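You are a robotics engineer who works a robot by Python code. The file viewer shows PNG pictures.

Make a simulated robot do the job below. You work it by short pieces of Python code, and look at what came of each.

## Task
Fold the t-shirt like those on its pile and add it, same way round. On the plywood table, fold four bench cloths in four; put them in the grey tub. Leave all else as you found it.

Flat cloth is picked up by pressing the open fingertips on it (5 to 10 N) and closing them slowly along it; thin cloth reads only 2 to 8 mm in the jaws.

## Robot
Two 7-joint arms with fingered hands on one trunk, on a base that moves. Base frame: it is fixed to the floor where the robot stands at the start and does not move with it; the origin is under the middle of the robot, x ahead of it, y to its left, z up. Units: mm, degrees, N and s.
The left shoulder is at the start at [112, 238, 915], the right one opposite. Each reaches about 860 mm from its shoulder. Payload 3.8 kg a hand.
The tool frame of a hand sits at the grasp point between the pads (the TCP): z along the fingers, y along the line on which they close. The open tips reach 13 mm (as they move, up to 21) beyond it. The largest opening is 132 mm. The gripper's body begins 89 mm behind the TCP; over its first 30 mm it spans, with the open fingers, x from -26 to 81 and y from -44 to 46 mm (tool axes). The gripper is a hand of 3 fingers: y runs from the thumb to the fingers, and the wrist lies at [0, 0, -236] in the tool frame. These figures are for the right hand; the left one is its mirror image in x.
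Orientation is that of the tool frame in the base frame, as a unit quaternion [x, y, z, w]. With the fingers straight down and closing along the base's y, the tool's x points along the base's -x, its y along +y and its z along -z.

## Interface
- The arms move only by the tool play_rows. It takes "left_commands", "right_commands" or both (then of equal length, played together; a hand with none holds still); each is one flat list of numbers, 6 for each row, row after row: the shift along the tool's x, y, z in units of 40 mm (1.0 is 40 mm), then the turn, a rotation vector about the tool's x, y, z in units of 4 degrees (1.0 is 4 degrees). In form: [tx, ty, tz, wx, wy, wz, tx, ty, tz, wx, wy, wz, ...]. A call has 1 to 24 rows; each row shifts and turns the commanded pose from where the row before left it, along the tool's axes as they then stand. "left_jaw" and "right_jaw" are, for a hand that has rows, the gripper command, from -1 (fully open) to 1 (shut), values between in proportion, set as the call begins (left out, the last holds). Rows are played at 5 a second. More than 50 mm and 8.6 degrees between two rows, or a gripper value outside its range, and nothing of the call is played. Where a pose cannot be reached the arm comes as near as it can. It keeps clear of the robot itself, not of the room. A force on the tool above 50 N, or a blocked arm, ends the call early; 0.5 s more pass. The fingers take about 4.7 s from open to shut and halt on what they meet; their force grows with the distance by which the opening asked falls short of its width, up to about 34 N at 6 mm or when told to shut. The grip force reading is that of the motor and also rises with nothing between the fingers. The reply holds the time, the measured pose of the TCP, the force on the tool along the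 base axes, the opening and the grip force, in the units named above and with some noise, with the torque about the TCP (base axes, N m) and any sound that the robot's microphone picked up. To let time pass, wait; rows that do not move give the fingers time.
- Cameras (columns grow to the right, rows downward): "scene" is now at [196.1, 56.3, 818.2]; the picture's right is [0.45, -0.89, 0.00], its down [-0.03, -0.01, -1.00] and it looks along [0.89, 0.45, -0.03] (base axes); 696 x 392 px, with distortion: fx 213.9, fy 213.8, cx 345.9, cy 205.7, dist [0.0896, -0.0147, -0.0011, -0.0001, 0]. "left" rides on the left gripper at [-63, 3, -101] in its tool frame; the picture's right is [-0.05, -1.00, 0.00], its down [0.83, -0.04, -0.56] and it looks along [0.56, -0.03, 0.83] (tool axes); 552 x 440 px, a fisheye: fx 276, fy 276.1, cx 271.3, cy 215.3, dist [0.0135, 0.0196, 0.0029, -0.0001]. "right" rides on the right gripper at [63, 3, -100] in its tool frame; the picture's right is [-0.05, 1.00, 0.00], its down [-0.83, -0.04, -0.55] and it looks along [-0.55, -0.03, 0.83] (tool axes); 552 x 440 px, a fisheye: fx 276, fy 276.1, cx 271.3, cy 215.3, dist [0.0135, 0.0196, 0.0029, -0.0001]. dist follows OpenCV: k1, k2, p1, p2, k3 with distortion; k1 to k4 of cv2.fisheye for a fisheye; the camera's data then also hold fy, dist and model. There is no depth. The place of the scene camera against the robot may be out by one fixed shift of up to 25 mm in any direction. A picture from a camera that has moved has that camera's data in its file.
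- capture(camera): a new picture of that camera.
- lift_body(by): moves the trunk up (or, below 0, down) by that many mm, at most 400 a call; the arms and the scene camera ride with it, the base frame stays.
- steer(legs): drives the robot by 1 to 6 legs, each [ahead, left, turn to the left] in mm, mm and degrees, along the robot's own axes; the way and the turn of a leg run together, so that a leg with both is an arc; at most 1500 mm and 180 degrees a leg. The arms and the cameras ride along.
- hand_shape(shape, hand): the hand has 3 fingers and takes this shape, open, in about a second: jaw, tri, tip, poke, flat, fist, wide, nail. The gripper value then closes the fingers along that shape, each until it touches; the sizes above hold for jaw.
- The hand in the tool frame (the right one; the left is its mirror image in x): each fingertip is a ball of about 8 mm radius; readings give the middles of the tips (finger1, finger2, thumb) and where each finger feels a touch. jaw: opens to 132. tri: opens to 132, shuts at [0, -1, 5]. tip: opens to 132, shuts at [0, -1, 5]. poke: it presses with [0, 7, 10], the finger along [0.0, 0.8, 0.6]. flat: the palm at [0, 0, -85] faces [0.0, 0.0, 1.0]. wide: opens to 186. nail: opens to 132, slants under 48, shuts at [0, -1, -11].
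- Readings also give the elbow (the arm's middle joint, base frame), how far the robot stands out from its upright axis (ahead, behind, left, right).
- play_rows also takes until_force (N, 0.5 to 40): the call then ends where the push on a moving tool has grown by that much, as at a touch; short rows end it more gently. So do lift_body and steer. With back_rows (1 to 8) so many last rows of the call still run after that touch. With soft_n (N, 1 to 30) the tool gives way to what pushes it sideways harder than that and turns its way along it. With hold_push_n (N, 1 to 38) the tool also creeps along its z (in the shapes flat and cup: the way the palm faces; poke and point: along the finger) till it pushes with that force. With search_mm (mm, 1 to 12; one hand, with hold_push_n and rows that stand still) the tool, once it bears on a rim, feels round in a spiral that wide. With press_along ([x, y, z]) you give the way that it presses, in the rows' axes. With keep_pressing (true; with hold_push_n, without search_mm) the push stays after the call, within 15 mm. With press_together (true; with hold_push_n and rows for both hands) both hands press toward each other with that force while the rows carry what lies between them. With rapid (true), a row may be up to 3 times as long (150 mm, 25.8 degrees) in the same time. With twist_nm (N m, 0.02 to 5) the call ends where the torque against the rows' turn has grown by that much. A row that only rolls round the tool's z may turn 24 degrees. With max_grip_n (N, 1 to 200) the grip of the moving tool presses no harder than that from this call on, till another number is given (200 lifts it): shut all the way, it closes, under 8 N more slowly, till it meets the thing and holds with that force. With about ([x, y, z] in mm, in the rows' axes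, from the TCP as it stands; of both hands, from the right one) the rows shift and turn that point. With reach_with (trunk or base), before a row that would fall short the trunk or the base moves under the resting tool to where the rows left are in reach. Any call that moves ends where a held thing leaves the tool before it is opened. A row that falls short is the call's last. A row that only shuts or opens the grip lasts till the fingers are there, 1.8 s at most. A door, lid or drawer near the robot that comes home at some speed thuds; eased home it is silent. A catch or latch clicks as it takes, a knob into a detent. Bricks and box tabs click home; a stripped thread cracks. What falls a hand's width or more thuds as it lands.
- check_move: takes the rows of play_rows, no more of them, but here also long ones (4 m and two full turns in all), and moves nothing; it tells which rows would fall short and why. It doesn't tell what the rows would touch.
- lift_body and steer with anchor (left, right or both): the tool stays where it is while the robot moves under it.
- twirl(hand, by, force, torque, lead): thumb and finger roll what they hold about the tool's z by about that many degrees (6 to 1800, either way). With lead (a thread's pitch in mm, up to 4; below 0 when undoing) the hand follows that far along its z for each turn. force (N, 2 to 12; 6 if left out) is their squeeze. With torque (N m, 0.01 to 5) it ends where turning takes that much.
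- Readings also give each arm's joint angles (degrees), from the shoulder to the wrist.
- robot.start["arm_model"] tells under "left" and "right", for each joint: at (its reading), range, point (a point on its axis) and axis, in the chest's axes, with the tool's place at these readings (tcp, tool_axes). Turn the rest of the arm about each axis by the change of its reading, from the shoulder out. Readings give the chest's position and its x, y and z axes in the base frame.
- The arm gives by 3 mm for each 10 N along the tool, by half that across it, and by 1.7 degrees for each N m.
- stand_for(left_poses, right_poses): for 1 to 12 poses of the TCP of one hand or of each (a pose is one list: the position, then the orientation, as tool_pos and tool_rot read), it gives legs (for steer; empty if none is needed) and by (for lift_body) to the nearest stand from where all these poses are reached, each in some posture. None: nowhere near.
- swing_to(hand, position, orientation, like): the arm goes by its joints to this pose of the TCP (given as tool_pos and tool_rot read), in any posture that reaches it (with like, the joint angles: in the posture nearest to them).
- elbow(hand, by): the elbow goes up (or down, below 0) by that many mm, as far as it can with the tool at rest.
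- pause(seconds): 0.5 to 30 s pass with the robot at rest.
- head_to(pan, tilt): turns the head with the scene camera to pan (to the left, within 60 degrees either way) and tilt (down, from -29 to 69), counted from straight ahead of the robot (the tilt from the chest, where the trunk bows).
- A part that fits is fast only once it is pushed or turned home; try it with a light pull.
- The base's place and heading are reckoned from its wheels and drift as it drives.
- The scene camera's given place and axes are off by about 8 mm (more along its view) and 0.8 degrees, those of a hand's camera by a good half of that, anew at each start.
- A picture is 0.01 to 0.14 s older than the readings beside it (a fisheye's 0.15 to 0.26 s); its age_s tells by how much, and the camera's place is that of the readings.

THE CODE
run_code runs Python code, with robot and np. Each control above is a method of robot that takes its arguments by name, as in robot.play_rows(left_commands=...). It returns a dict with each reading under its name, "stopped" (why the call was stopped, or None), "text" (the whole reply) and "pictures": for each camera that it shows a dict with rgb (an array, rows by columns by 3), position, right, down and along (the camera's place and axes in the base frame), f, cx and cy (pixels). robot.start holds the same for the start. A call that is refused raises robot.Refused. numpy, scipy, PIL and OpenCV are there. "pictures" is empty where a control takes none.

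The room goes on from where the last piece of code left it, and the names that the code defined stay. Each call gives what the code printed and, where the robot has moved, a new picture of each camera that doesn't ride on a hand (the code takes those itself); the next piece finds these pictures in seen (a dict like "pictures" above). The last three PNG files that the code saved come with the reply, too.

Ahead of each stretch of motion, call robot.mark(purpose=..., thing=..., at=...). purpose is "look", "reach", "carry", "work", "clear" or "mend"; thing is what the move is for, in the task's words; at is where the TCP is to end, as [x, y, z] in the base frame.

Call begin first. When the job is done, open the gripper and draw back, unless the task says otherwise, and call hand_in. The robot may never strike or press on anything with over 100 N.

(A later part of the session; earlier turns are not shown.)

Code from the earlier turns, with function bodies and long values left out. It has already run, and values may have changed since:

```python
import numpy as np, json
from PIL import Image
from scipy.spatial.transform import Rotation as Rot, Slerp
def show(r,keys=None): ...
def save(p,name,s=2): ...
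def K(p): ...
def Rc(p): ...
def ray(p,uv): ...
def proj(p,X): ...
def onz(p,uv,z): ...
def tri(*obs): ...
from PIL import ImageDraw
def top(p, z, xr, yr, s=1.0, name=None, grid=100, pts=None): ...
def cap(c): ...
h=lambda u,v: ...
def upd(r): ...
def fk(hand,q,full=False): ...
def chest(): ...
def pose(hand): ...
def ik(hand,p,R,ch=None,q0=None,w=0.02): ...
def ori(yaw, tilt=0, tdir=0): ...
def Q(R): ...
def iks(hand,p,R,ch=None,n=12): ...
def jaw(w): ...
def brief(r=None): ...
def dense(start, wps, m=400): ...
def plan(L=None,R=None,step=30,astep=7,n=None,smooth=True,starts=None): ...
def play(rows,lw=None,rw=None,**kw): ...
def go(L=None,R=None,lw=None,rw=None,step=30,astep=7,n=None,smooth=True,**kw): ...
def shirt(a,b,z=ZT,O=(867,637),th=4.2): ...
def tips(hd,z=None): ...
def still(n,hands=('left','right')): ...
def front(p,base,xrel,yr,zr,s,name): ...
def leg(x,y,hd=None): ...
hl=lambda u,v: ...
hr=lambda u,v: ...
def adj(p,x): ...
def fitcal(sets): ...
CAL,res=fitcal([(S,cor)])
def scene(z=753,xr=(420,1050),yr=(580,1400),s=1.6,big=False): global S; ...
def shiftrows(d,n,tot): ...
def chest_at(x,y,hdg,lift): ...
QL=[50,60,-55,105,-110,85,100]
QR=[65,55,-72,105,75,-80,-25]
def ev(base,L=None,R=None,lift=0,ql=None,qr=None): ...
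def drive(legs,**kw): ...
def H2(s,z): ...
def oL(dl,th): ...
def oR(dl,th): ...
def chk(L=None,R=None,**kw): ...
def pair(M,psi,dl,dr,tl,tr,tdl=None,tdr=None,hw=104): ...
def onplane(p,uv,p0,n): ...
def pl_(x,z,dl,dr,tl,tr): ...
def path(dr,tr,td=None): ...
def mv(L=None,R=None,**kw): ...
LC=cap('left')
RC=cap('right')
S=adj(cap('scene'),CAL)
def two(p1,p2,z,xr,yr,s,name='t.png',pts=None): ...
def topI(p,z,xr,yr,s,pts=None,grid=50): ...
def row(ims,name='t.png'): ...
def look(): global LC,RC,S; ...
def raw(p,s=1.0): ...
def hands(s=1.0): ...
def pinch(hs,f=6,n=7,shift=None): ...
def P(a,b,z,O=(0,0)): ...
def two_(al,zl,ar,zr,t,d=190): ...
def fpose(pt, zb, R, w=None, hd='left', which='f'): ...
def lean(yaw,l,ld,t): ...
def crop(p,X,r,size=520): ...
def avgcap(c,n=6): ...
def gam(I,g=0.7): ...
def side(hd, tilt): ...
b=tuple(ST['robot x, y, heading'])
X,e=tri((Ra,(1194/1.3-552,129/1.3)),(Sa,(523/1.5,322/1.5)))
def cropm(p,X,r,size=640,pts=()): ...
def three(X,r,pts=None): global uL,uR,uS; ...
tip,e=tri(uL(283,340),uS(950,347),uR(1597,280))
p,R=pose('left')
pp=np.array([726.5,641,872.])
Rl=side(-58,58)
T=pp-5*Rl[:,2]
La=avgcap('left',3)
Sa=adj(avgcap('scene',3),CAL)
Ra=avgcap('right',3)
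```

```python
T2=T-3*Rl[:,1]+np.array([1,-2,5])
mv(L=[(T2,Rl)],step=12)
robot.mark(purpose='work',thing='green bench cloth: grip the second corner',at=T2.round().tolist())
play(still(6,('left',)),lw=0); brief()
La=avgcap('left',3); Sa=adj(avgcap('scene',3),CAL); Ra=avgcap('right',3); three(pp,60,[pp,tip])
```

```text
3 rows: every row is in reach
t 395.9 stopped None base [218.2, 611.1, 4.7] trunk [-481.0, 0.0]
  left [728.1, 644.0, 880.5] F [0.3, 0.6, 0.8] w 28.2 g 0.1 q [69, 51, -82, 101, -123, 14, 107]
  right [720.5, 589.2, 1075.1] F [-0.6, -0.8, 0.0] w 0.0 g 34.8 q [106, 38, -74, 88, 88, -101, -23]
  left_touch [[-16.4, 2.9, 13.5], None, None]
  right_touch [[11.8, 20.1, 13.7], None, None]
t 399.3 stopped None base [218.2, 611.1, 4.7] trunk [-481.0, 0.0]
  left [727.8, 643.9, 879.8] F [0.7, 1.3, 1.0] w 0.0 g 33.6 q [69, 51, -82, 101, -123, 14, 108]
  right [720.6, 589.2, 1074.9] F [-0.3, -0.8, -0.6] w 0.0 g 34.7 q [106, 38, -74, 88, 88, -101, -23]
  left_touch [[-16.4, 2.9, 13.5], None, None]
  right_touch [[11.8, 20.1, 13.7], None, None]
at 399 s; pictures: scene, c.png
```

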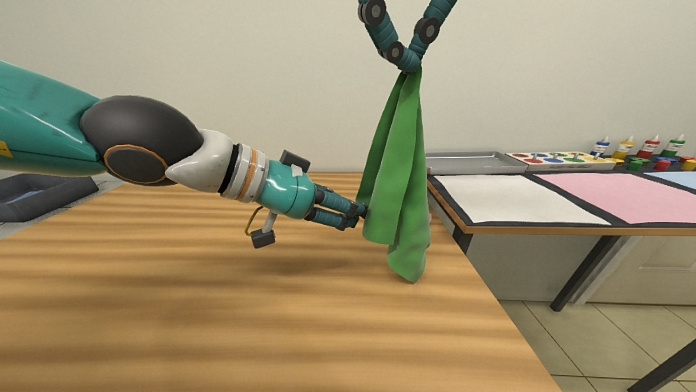

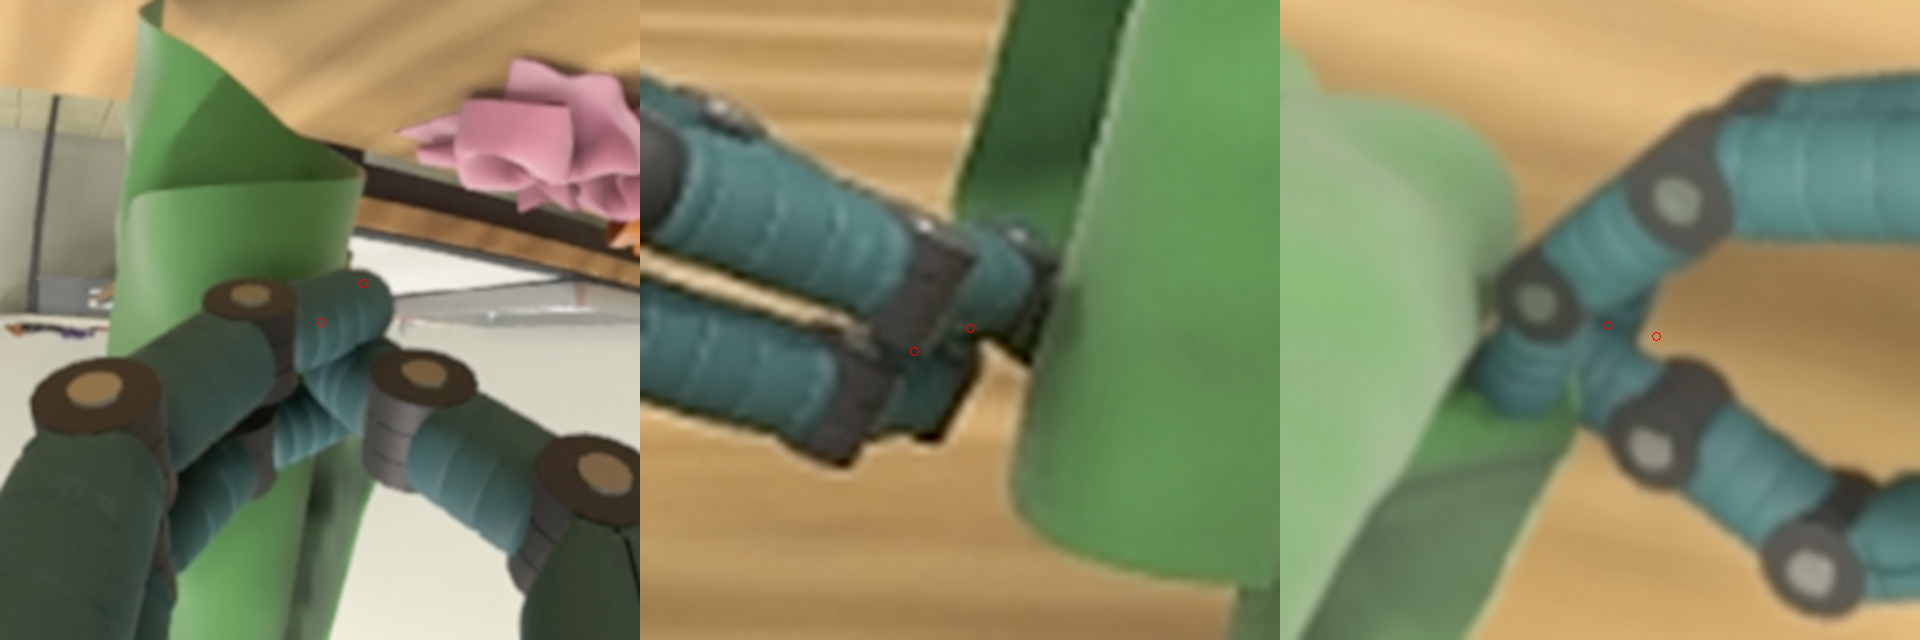

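```python
robot.mark(purpose='work',thing='green bench cloth: spread it between both hands',at=[570,790,1010])
O=(585,790)
def spread(Rend,Lend,d1,n=4):
    pr,Rr=pose('right'); pl,Rl=pose('left'); v0=pl-pr; d0=np.linalg.norm(v0); v1=Lend[0]-Rend[0]
    SL=Slerp([0,1],Rot.from_matrix([Rl,Lend[1]])); SR=Slerp([0,1],Rot.from_matrix([Rr,Rend[1]])); Ls=[];Rs=[]
    m0=(pr+pl)/2; m1=(Rend[0]+Lend[0])/2
    for s in np.linspace(0,1,n+1)[1:]:
        v=(1-s)*v0/d0+s*v1/np.linalg.norm(v1); v/=np.linalg.norm(v); d=min(d0,d1) if s<1 else d1
        if s<1: d-=6
        m=(1-s)*m0+s*m1
        Ls.append((m+v*d/2,SL(s).as_matrix())); Rs.append((m-v*d/2,SR(s).as_matrix()))
    return Ls,Rs
Le=(P(0,97,1015,O),ori(184,12,4)); Re=(P(0,-97,1015,O),ori(184,12,4))
ev(b,L=Le,R=Re,ql=QL,qr=QR)
Ls,Rs=spread(Re,Le,194)
mv(L=Ls,R=Rs,step=22,astep=6)
look(); row([raw(S,1.5)],'s.png'); row([raw(LC,1.3),raw(RC,1.3)],'h.png')
```

```text
(218.2, 611.0, 4.7) 0:  l wrist[332, 246] [65, 75, -41, 130, -94, 96, 67] e0.0 r wrist[330, 52] [99, 27, -69, 105, 83, -95, -81] e0.0
15 rows: every row is in reach
t 402.9 stopped None base [218.3, 611.0, 4.7] trunk [-481.0, 0.0]
  left [576.8, 886.3, 1014.9] F [0.3, 0.6, 0.6] w 0.0 g 34.3 q [112, 85, -99, 132, -87, 70, 68]
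  right [591.6, 694.0, 1014.9] F [-0.3, -0.4, -0.3] w 0.0 g 33.7 q [103, 28, -73, 107, 86, -91, -80]
  left_touch [[-16.4, 2.9, 13.5], None, None]
  right_touch [[11.8, 20.1, 13.7], None, None]
at 404 s; pictures: scene, s.png, h.png
```

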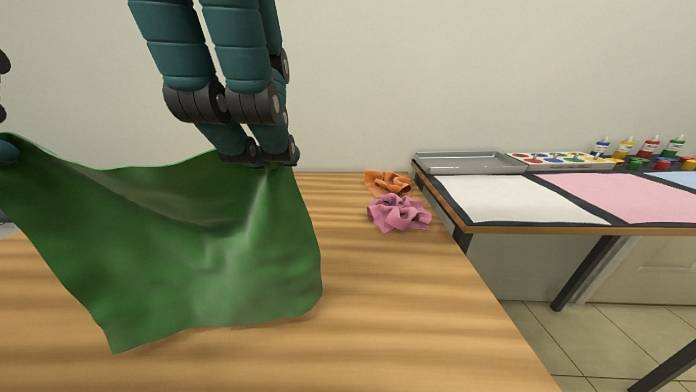

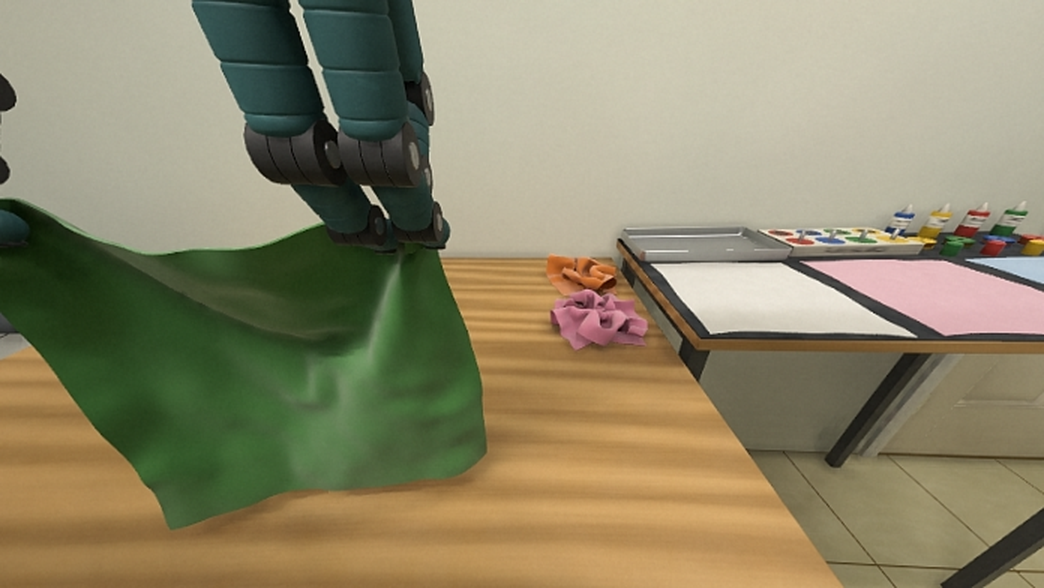

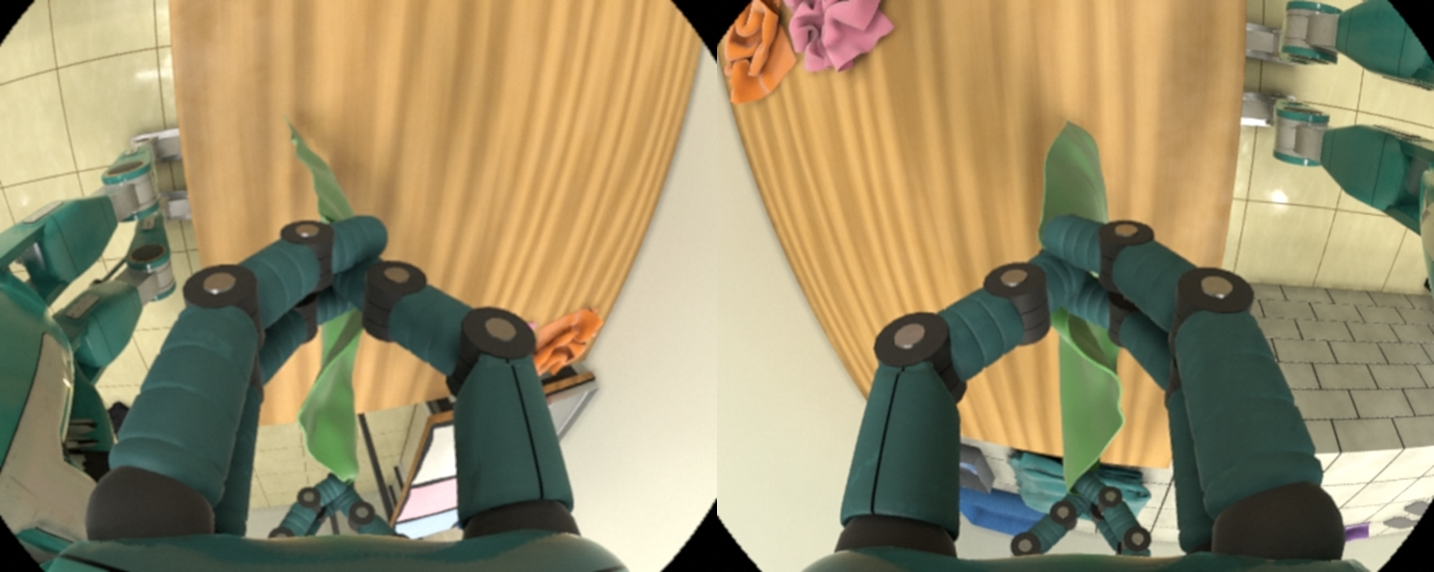

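```python
print('BL',tri((S,(170/1.5,528/1.5)),(LC,(288/1.3,118/1.3))))
print('BR',tri((S,(486/1.5,452/1.5)),(RC,(1068/1.3-552,121/1.3))))
print('mid top',tri((S,(160/1.5,253/1.5)),(RC,(1122/1.3-552,425/1.3))))
print(S['position'])
```

```text
BL (array([563. , 902.9, 784. ]), [array([ 2.9, -2.5]), array([-2. , -0.8])])
BR (array([647.3, 687. , 763.8]), [array([-0.7, -0.1]), array([ 0. , -0.8])])
mid top (array([ 563.6,  797.9, 1001.2]), [array([-1.5, -0.8]), array([-0.2, -0.9])])
[ 438.10085351  636.56177046 1053.47462451]
at 404 s; pictures: none, as the robot has not moved
```

```python
robot.mark(purpose='work',thing='green bench cloth: lay the lower half on the table',at=[755,800,850])
r=upd(robot.head_to(pan=28,tilt=48))
def two(a,z,t,d=206,db=0,da=0,dz=0): return (P(a+da,d/2+db,z+dz,O),ori(184,t,4)),(P(a-da,-d/2+db,z-dz,O),ori(184,t,4))
W=[two(-5,988,10,202),two(45,962,7),two(110,915,3),two(180,850,0)]
mv(L=[w[0] for w in W],R=[w[1] for w in W],step=18)
look(); row([raw(S,1.5),topI(S,750,(520,860),(620,980),1.7)],'s.png'); row([raw(LC,1.3),raw(RC,1.3)],'h.png')
```

```text
15 rows: every row is in reach
t 409.5 stopped None base [218.3, 611.1, 4.7] trunk [-481.0, 0.0]
  left [758.3, 904.4, 851.6] F [0.3, 0.4, 1.0] w 0.0 g 34.1 q [91, 50, -101, 69, -76, 65, 34]
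  right [771.8, 699.0, 849.6] F [-0.5, -0.6, -0.2] w 0.0 g 33.8 q [90, 6, -77, 35, 86, -80, -133]
  left_touch [[-16.4, 2.9, 13.5], None, None]
  right_touch [[11.8, 20.1, 13.7], None, None]
at 410 s; pictures: scene, s.png, h.png
```

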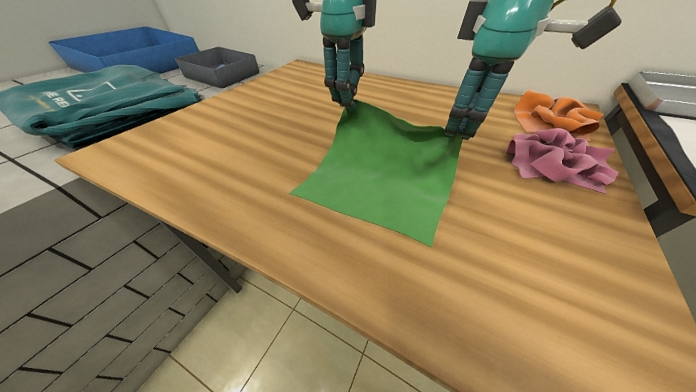

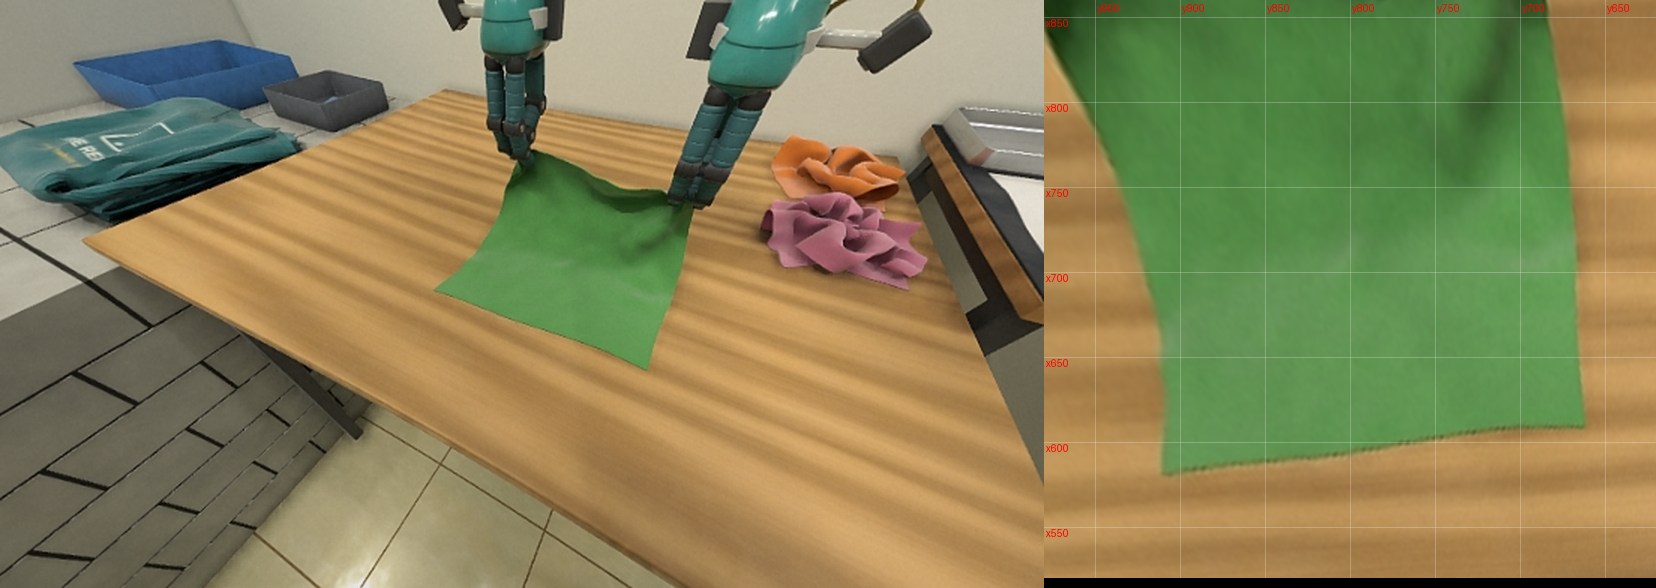

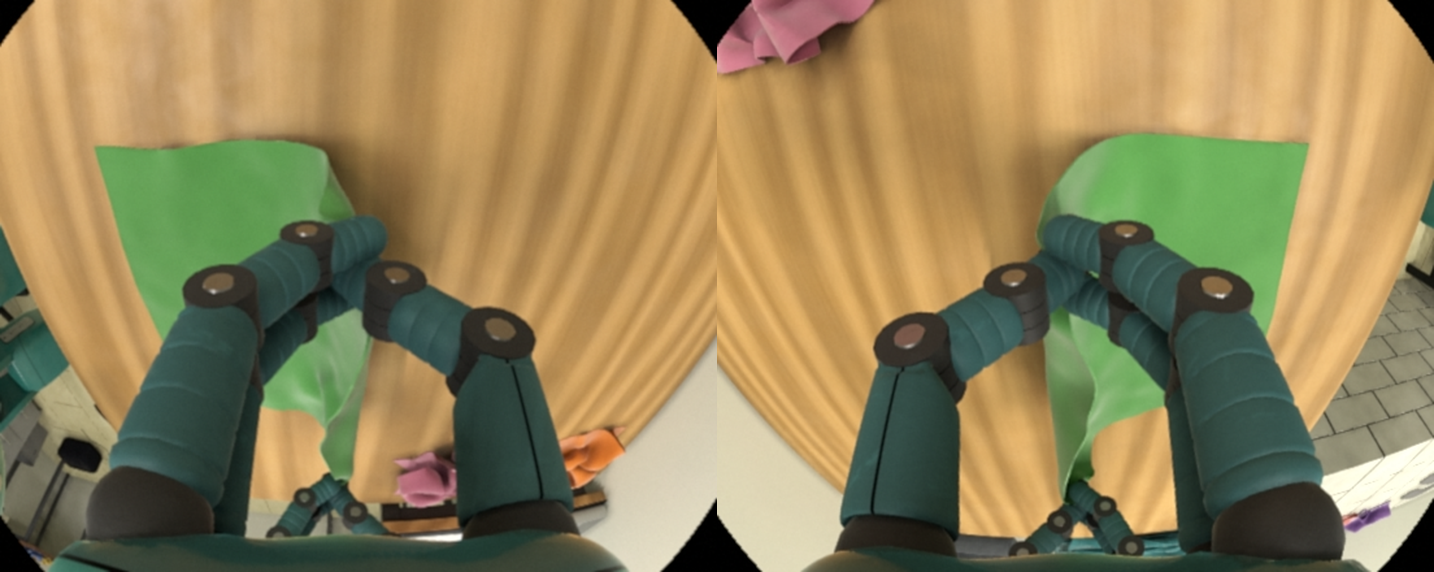

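```python
cl=onz(LC,(97/1.3,147/1.3),750)[0]; cr=onz(RC,(1308/1.3-552,144/1.3),750)[0]
print(cl.round(),cr.round(),onz(S,[(433/1.5,290/1.5),(647/1.5,370/1.5)],750).round())
e=(cl-cr)/np.linalg.norm(cl-cr); n_=np.array([e[1],-e[0],0]); print(np.linalg.norm(cl-cr),np.degrees(np.arctan2(n_[1],n_[0])))
mid=(cl+cr)/2; hd=float(np.degrees(np.arctan2(n_[1],n_[0])))
def two2(a,z,t,d=210,db=0,da=0):
    m=mid+a*n_+db*e; m[2]=z
    return (m+e*d/2+da*n_,ori(180+hd,t,hd)),(m-e*d/2-da*n_,ori(180+hd,t,hd))
robot.mark(purpose='work',thing='green bench cloth: first fold',at=(mid+22*n_+[0,0,25]).round().tolist())
W=[two2(125,848,6,208),two2(65,818,14,210),two2(26,778,20,211)]
mv(L=[w[0] for w in W],R=[w[1] for w in W],step=16)
look(); row([raw(S,1.5),topI(S,752,(520,860),(620,980),1.7)],'s.png'); row([raw(LC,1.3),raw(RC,1.3)],'h.png')
```

```text
[591. 916. 750.] [624. 665. 750.] [[581. 910. 750.]
 [609. 661. 750.]]
253.47710133133245 7.451121604349363
11 rows: every row is in reach
t 412.5 stopped None base [218.2, 611.0, 4.7] trunk [-481.0, 0.0]
  left [619.5, 897.8, 777.6] F [0.3, 0.7, 0.5] w 0.0 g 34.4 q [82, 66, -110, 118, -135, 50, 94]
  right [646.3, 689.3, 779.1] F [-0.6, -0.8, -0.3] w 0.0 g 34.1 q [82, 20, -93, 94, 54, -72, -83]
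  left_touch [[-16.4, 2.9, 13.5], None, None]
  right_touch [[11.8, 20.1, 13.7], None, None]
at 413 s; pictures: scene, s.png, h.png
```

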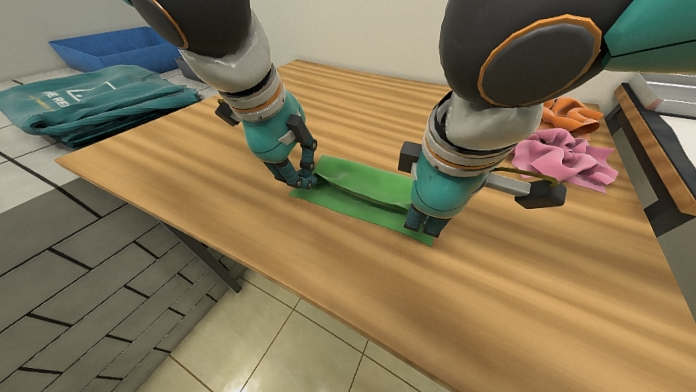

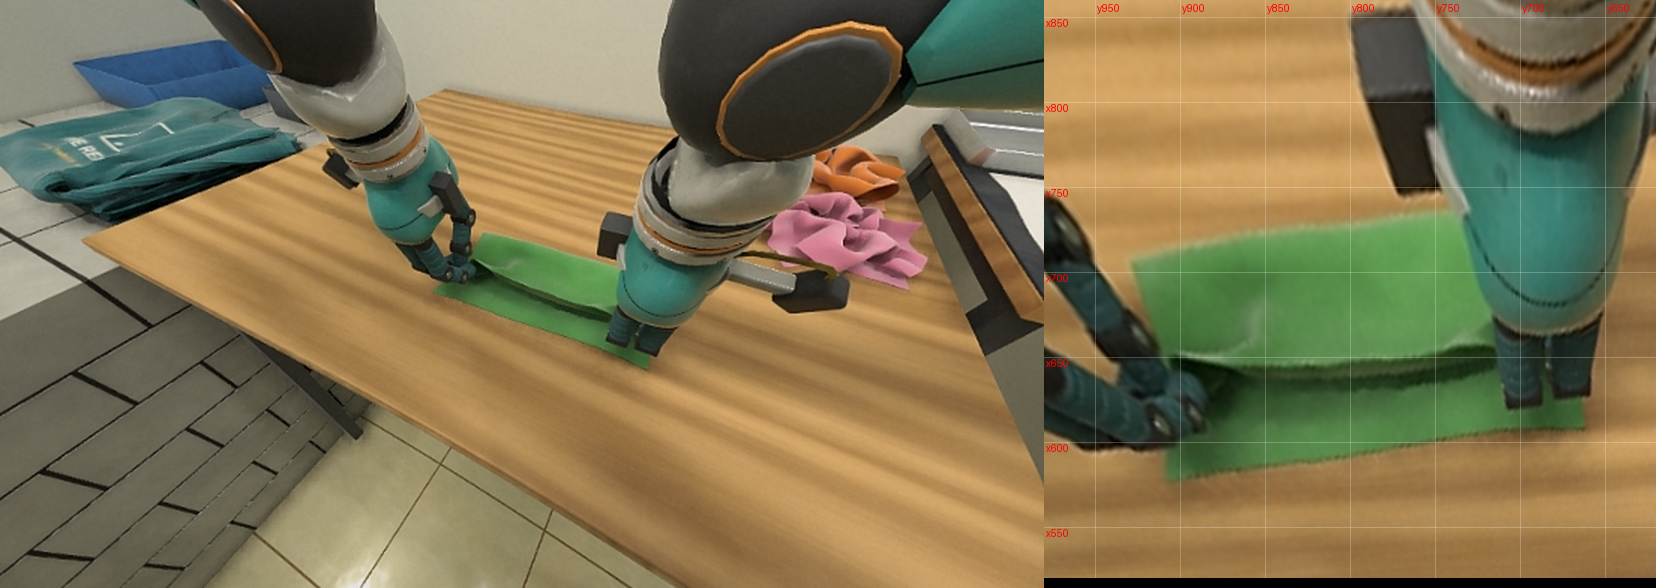

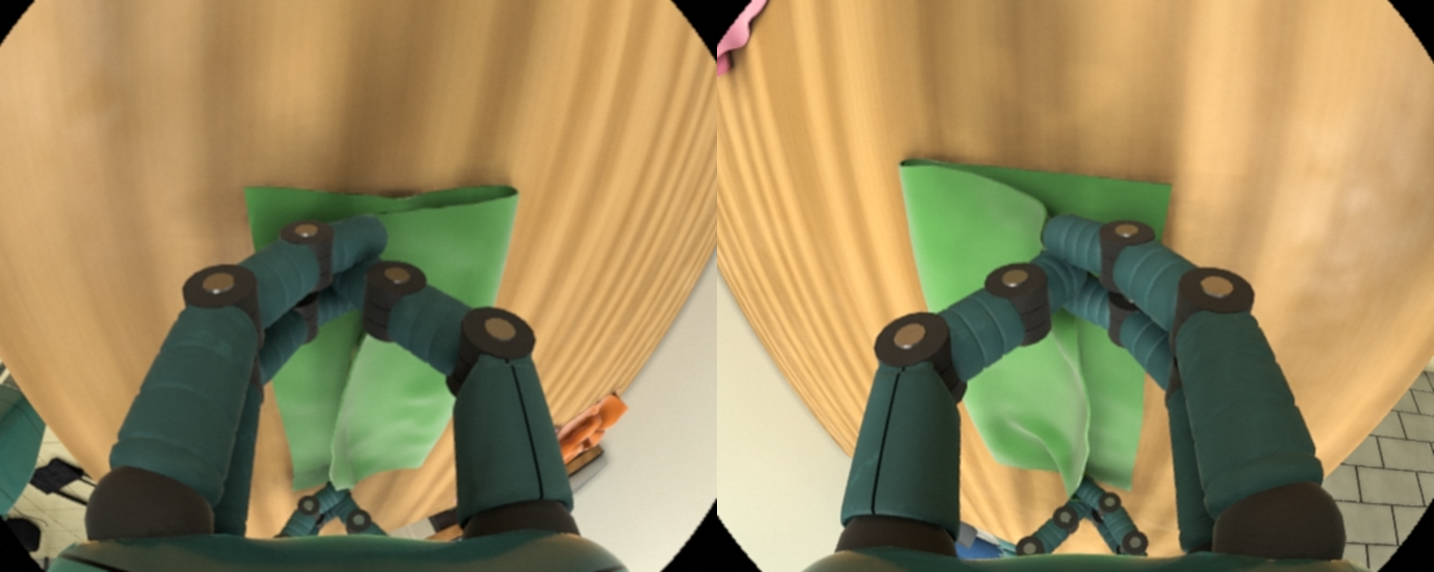

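```python
a=onz(LC,[(245/1.3,186/1.3)],750)[0]; f=onz(LC,[(518/1.3,190/1.3)],753)[0]; print('L',a.round(),f.round(),(f-a)@n_,(f-a)@e,(pose('left')[0]-a)@n_,(pose('left')[0]-a)@e)
a=onz(RC,[(1172/1.3-552,184/1.3)],750)[0]; f=onz(RC,[(900/1.3-552,163/1.3)],753)[0]; print('R',a.round(),f.round(),(f-a)@n_,(f-a)@e,(pose('right')[0]-a)@n_,(pose('right')[0]-a)@e)
```

```text
L [586. 916. 750.] [709. 926. 753.] 123.3602262296818 -6.910242081585618 30.707118116024517 -22.8164897675068
R [621. 663. 750.] [742. 673. 753.] 121.71262406342348 -6.0431972388991415 28.92104880945746 23.001054942024563
at 413 s; pictures: none, as the robot has not moved
```

```python
robot.mark(purpose='clear',thing='green bench cloth: let go of the corners',at=[620,900,830])
play(shiftrows({'left':-6*n_,'right':-6*n_},5,5),lw=30,rw=26)
pl,Rl=pose('left'); pr,Rr=pose('right')
ctr=mid+61*n_
robot.mark(purpose='reach',thing='green bench cloth, middle of the strip',at=[ctr[0],ctr[1],764])
mv(L=[(pl+[-8,0,45],Rl),(ctr+[0,45,105],ori(140,8,hd)),(ctr+[0,6,75],ori(90+hd))],R=[(pr+[-8,0,45],Rr),(pr+[-5,-100,105],ori(186,8,hd)),(np.array([640,450,900.]),ori(184))],lw=50,step=30)
look(); row([raw(S,1.5),topI(S,752,(520,860),(620,980),1.7)],'s.png'); row([raw(LC,1.3),topI(LC,752,(520,860),(620,980),1.7,pts=tips('left'))],'h.png')
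```

```text
15 rows: every row is in reach
t 417.9 stopped None base [218.2, 611.1, 4.7] trunk [-481.0, 0.0]
  left [667.5, 805.2, 824.9] F [0.2, 0.6, 0.5] w 50.8 g 0.0 q [97, 48, -110, 95, -84, 55, -24]
  right [638.2, 450.6, 900.2] F [-0.5, -0.3, -0.2] w 25.8 g 0.1 q [84, 64, -83, 115, 88, -76, -111]
  left_touch [[-16.4, 2.9, 13.5], None, None]
  right_touch [[11.8, 20.1, 13.7], None, None]
at 418 s; pictures: scene, s.png, h.png
```

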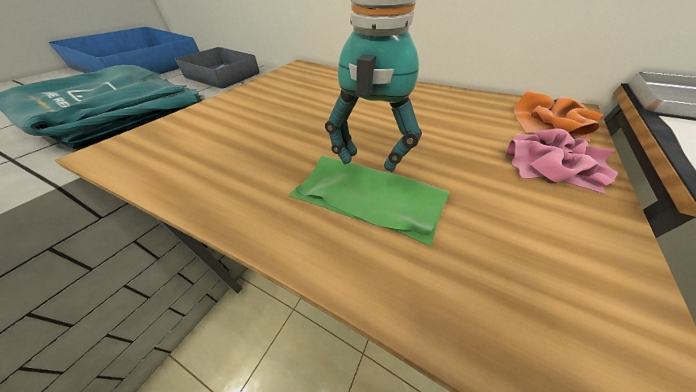

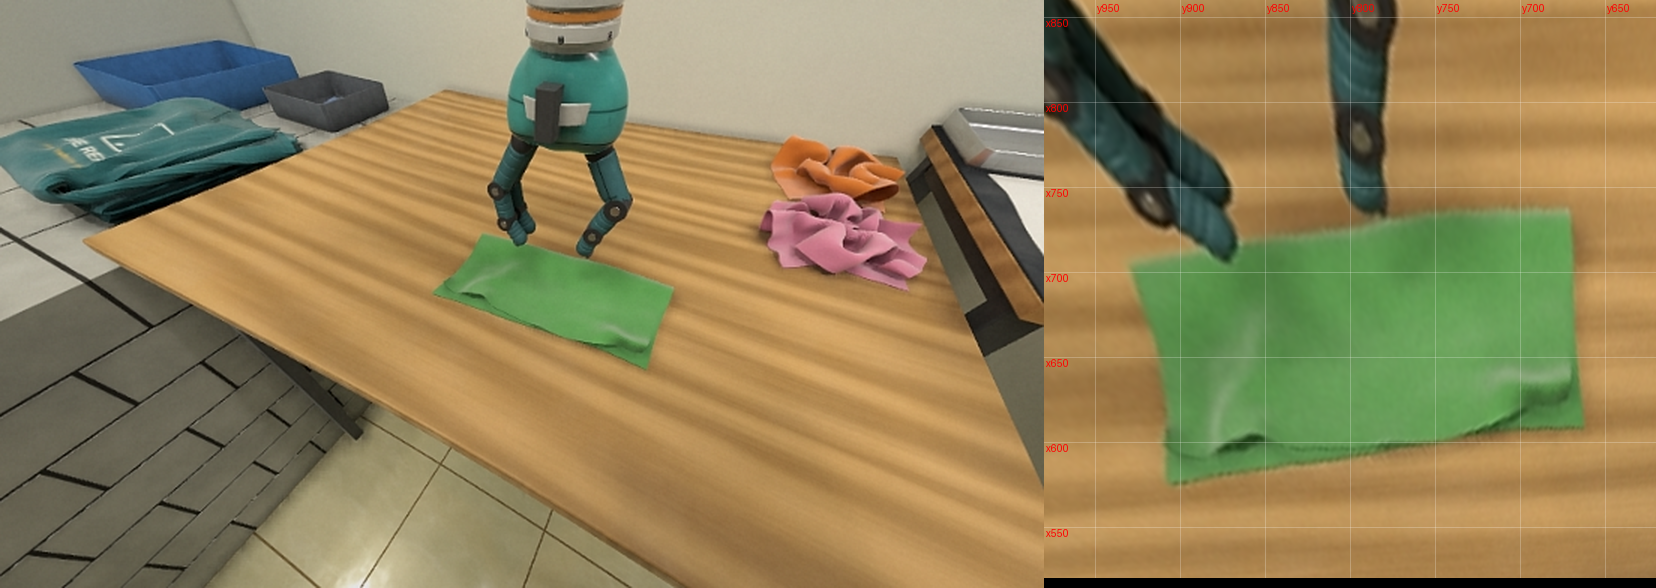

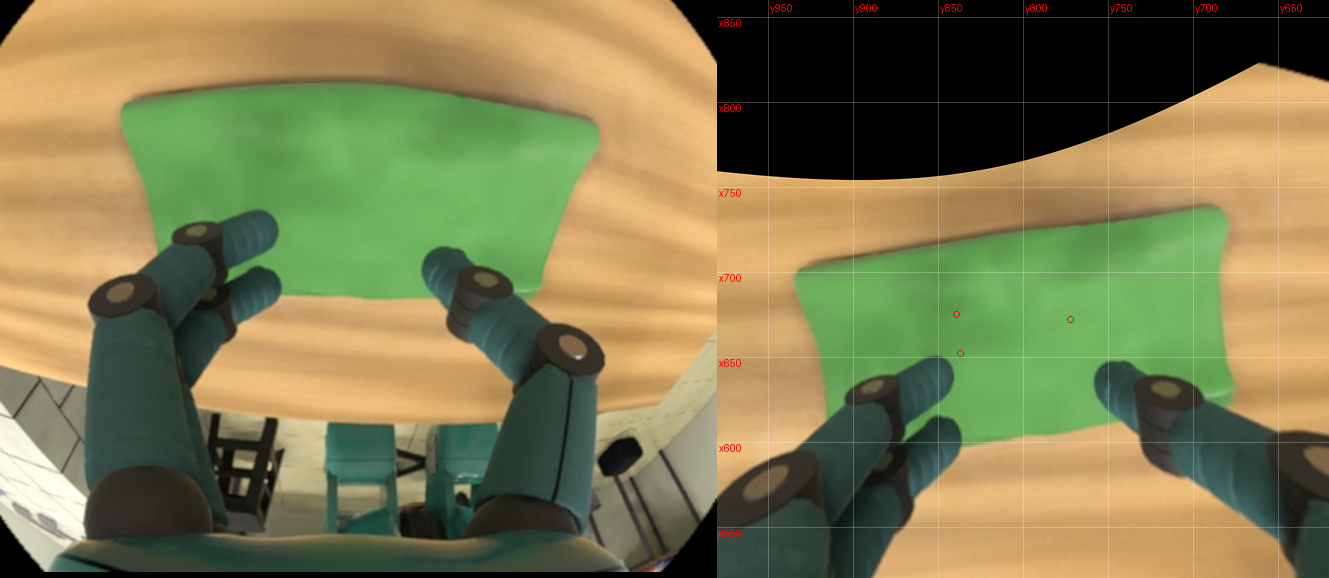

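```python
go(L=[((664,806,768),ori(90+hd))],step=18); brief()
robot.mark(purpose='work',thing='green bench cloth: second fold',at=[664,806,764])
pinch(('left',),f=7,n=9)
look(); row([raw(LC,1.3),crop(S,(664,800,770),150,572)],'h.png')
```

```text
t 419.1 stopped None base [218.2, 611.0, 4.7] trunk [-481.0, 0.0]
  left [664.7, 805.3, 768.3] F [0.1, 0.9, 0.7] w 50.8 g 0.0 q [91, 44, -111, 90, -88, 51, -23]
  right [638.7, 450.7, 900.5] F [-0.6, -0.6, 0.2] w 25.8 g 0.1 q [84, 64, -83, 115, 88, -76, -111]
  left_touch [[-16.4, 2.9, 13.5], None, None]
  right_touch [[11.8, 20.1, 13.7], None, None]
touch [('left', 763.9, 9.1)]
t 425.2 stopped None base [218.2, 611.0, 4.7] trunk [-481.0, 0.0]
  left [664.6, 804.7, 764.0] F [-0.3, 0.1, 7.1] w 0.0 g 33.9 q [90, 43, -111, 90, -88, 50, -23]
  right [638.3, 450.6, 900.4] F [-0.6, -0.4, 0.1] w 25.8 g 0.1 q [84, 64, -83, 115, 88, -76, -111]
  left_touch [[-16.4, 2.9, 13.5], None, None]
  right_touch [[11.8, 20.1, 13.7], None, None]
at 425 s; pictures: scene, h.png
```

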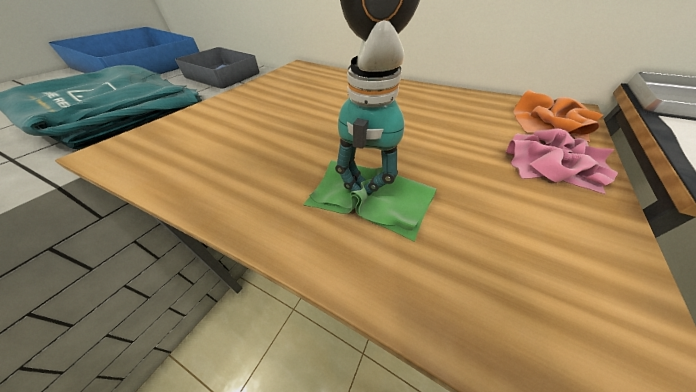

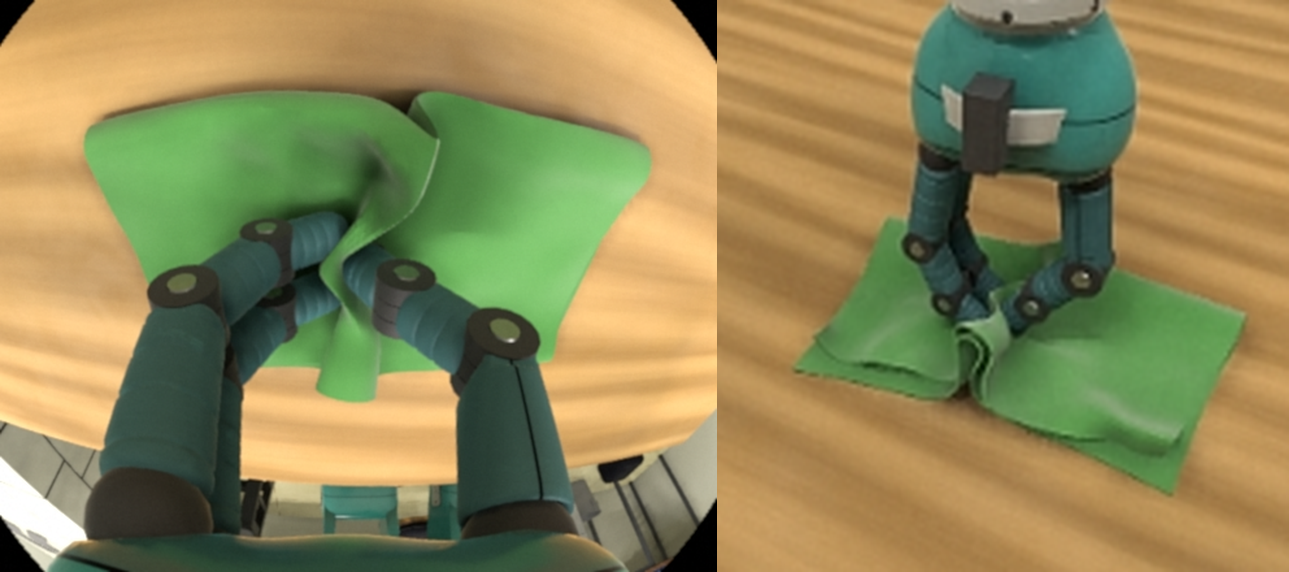

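```python
mv(L=[((668,808,830),ori(90+hd)),((710,830,890),ori(140,15,4)),((760,855,885),ori(184,40,4))],step=22,astep=7)
look(); row([raw(LC,1.3),crop(S,(760,855,830),150,572)],'h.png')
```

```text
17 rows: every row is in reach
t 429.7 stopped None base [218.2, 611.0, 4.7] trunk [-482.0, 0.0]
  left [760.1, 856.1, 879.8] F [0.3, 0.5, 0.4] w 0.0 g 34.2 q [88, 60, -101, 110, -143, 54, 95]
  right [638.4, 450.6, 900.7] F [-0.6, -0.5, 0.2] w 25.8 g 0.1 q [84, 64, -83, 115, 88, -76, -111]
  left_touch [[-16.4, 2.9, 13.5], None, None]
  right_touch [[11.8, 20.1, 13.7], None, None]
at 430 s; pictures: scene, h.png
```

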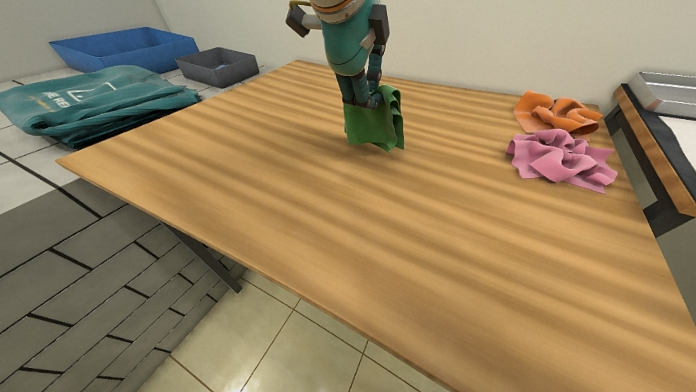

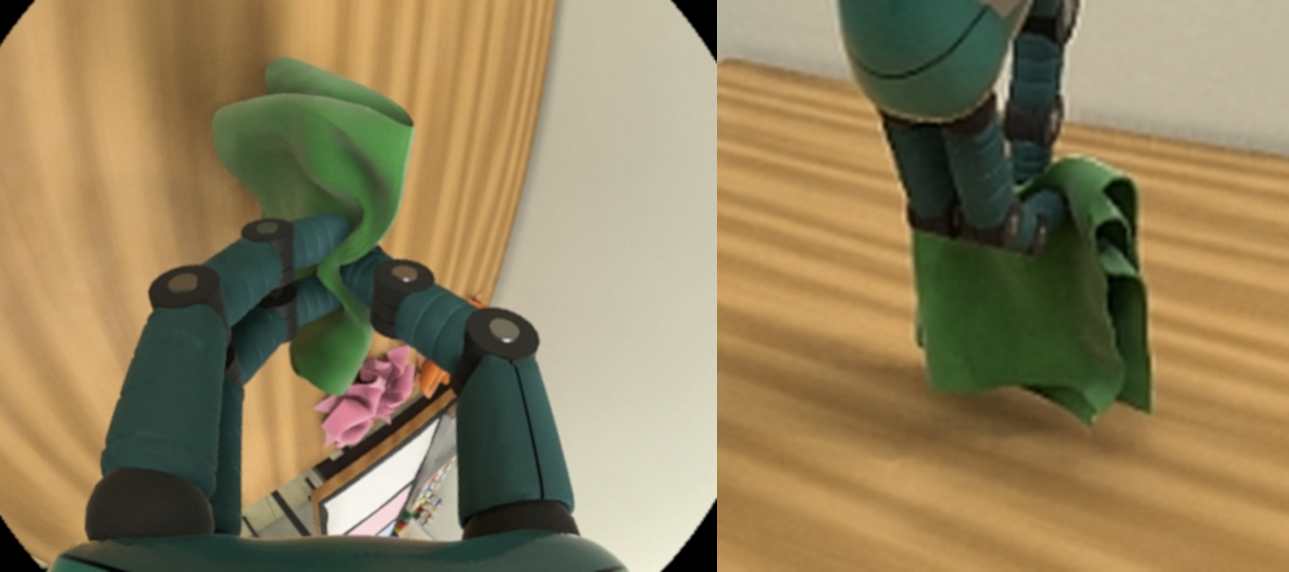

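```python
mv(L=[((752,855,850),ori(184,44,4)),((715,853,820),ori(184,44,4)),((672,850,790),ori(184,40,4))],step=14)
look(); row([raw(LC,1.3),crop(S,(720,855,780),150,572)],'h.png')
```

```text
10 rows: every row is in reach
t 432.8 stopped None base [218.2, 611.1, 4.7] trunk [-482.0, 0.0]
  left [672.0, 850.3, 791.0] F [0.4, 0.9, 0.4] w 0.0 g 33.6 q [64, 59, -91, 119, -164, 65, 99]
  right [638.5, 450.6, 900.9] F [-0.7, -0.9, 0.0] w 25.8 g 0.2 q [84, 64, -82, 115, 88, -76, -111]
  left_touch [[-16.4, 2.9, 13.5], None, None]
  right_touch [[11.8, 20.1, 13.7], None, None]
at 433 s; pictures: scene, h.png
```

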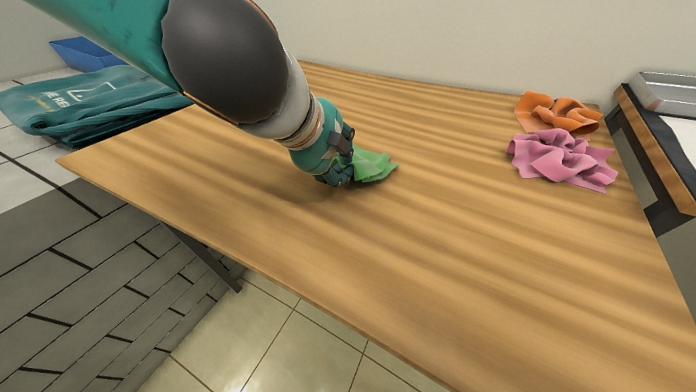

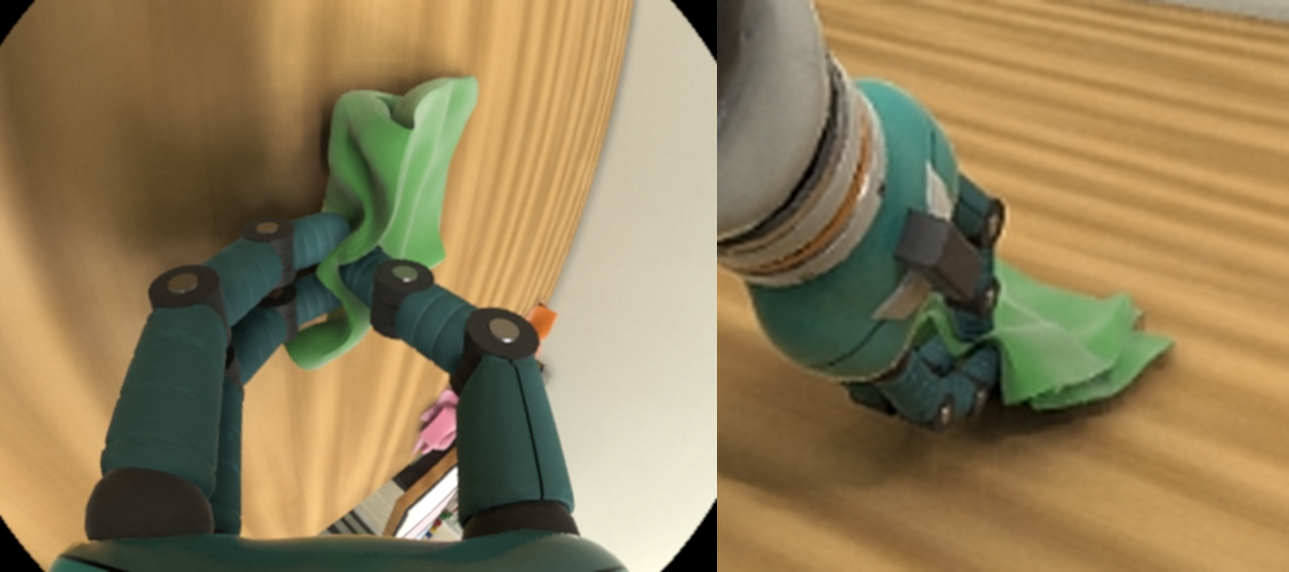

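```python
La=avgcap('left',3); Sa=adj(avgcap('scene',4),CAL); Ra=avgcap('right',4); three(np.array([715,850,770.]),100,[])
row([topI(La,755,(600,860),(740,980),2.5),topI(Sa,755,(600,860),(740,980),2.5)],'t.png')
```

```text
at 433 s; pictures: c.png, t.png
```

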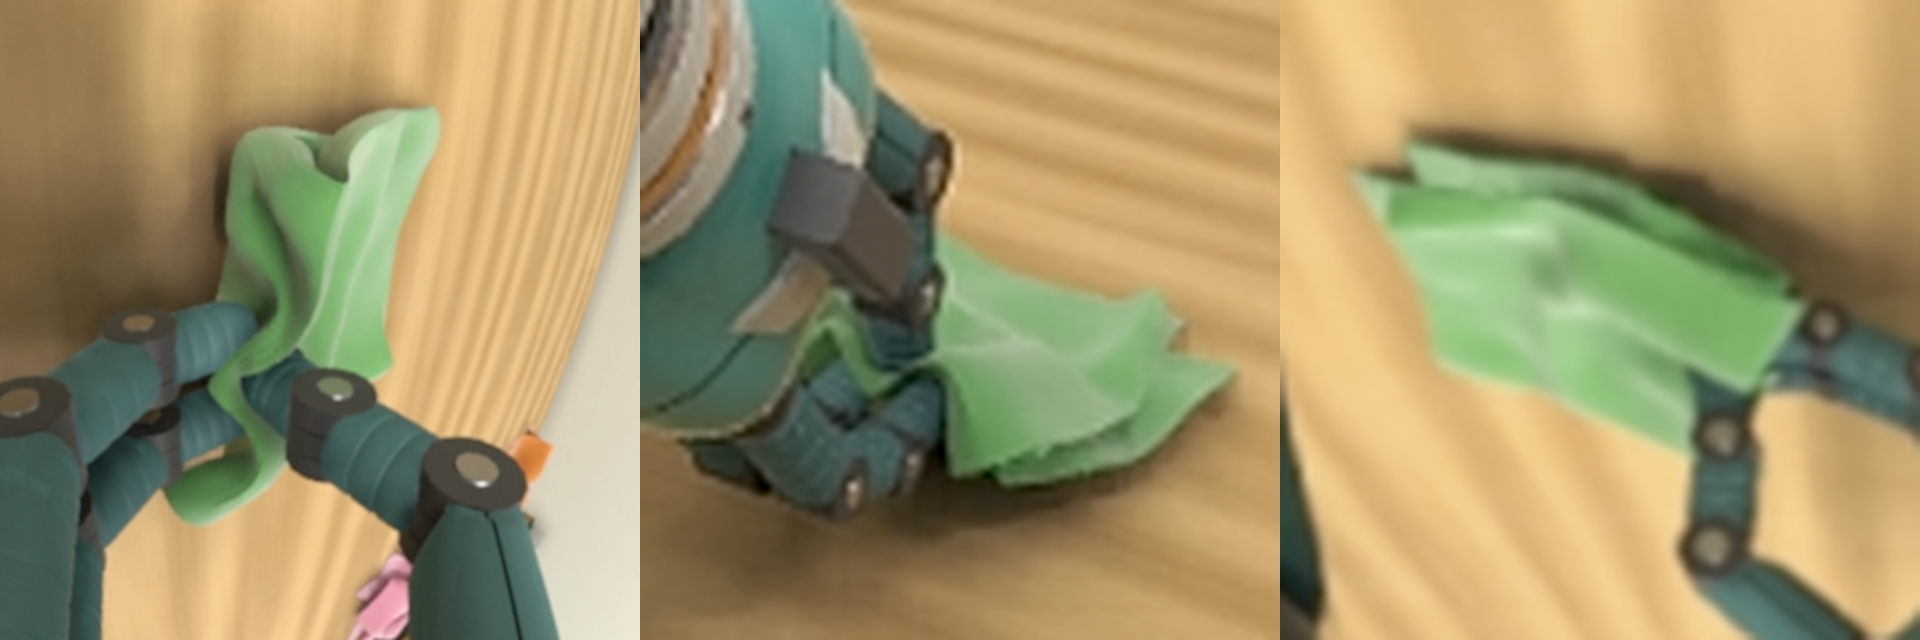

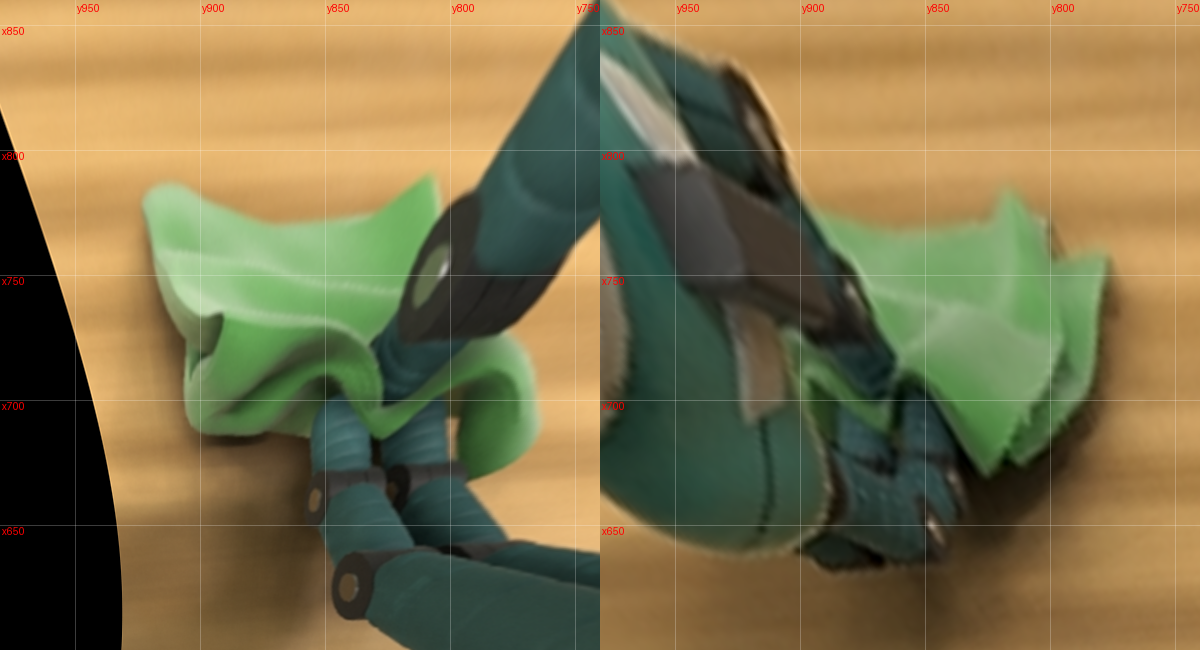

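```python
mv(L=[((645,852,790),ori(184,32,4)),((620,854,784),ori(184,26,4))],step=12)
La=avgcap('left',2); Sa=adj(avgcap('scene',2),CAL); Ra=avgcap('right',2); three(np.array([665,855,770.]),100,[])
```

```text
5 rows: every row is in reach
t 434.2 stopped None base [218.2, 611.1, 4.7] trunk [-482.0, 0.0]
  left [619.9, 852.9, 784.8] F [0.2, 0.7, 0.4] w 0.0 g 34.2 q [67, 63, -91, 123, -146, 64, 92]
  right [638.4, 450.7, 900.7] F [-0.8, -0.6, 0.2] w 25.8 g 0.0 q [84, 64, -83, 115, 88, -76, -111]
  left_touch [[-16.4, 2.9, 13.5], None, None]
  right_touch [[11.8, 20.1, 13.7], None, None]
at 434 s; pictures: scene, c.png
```

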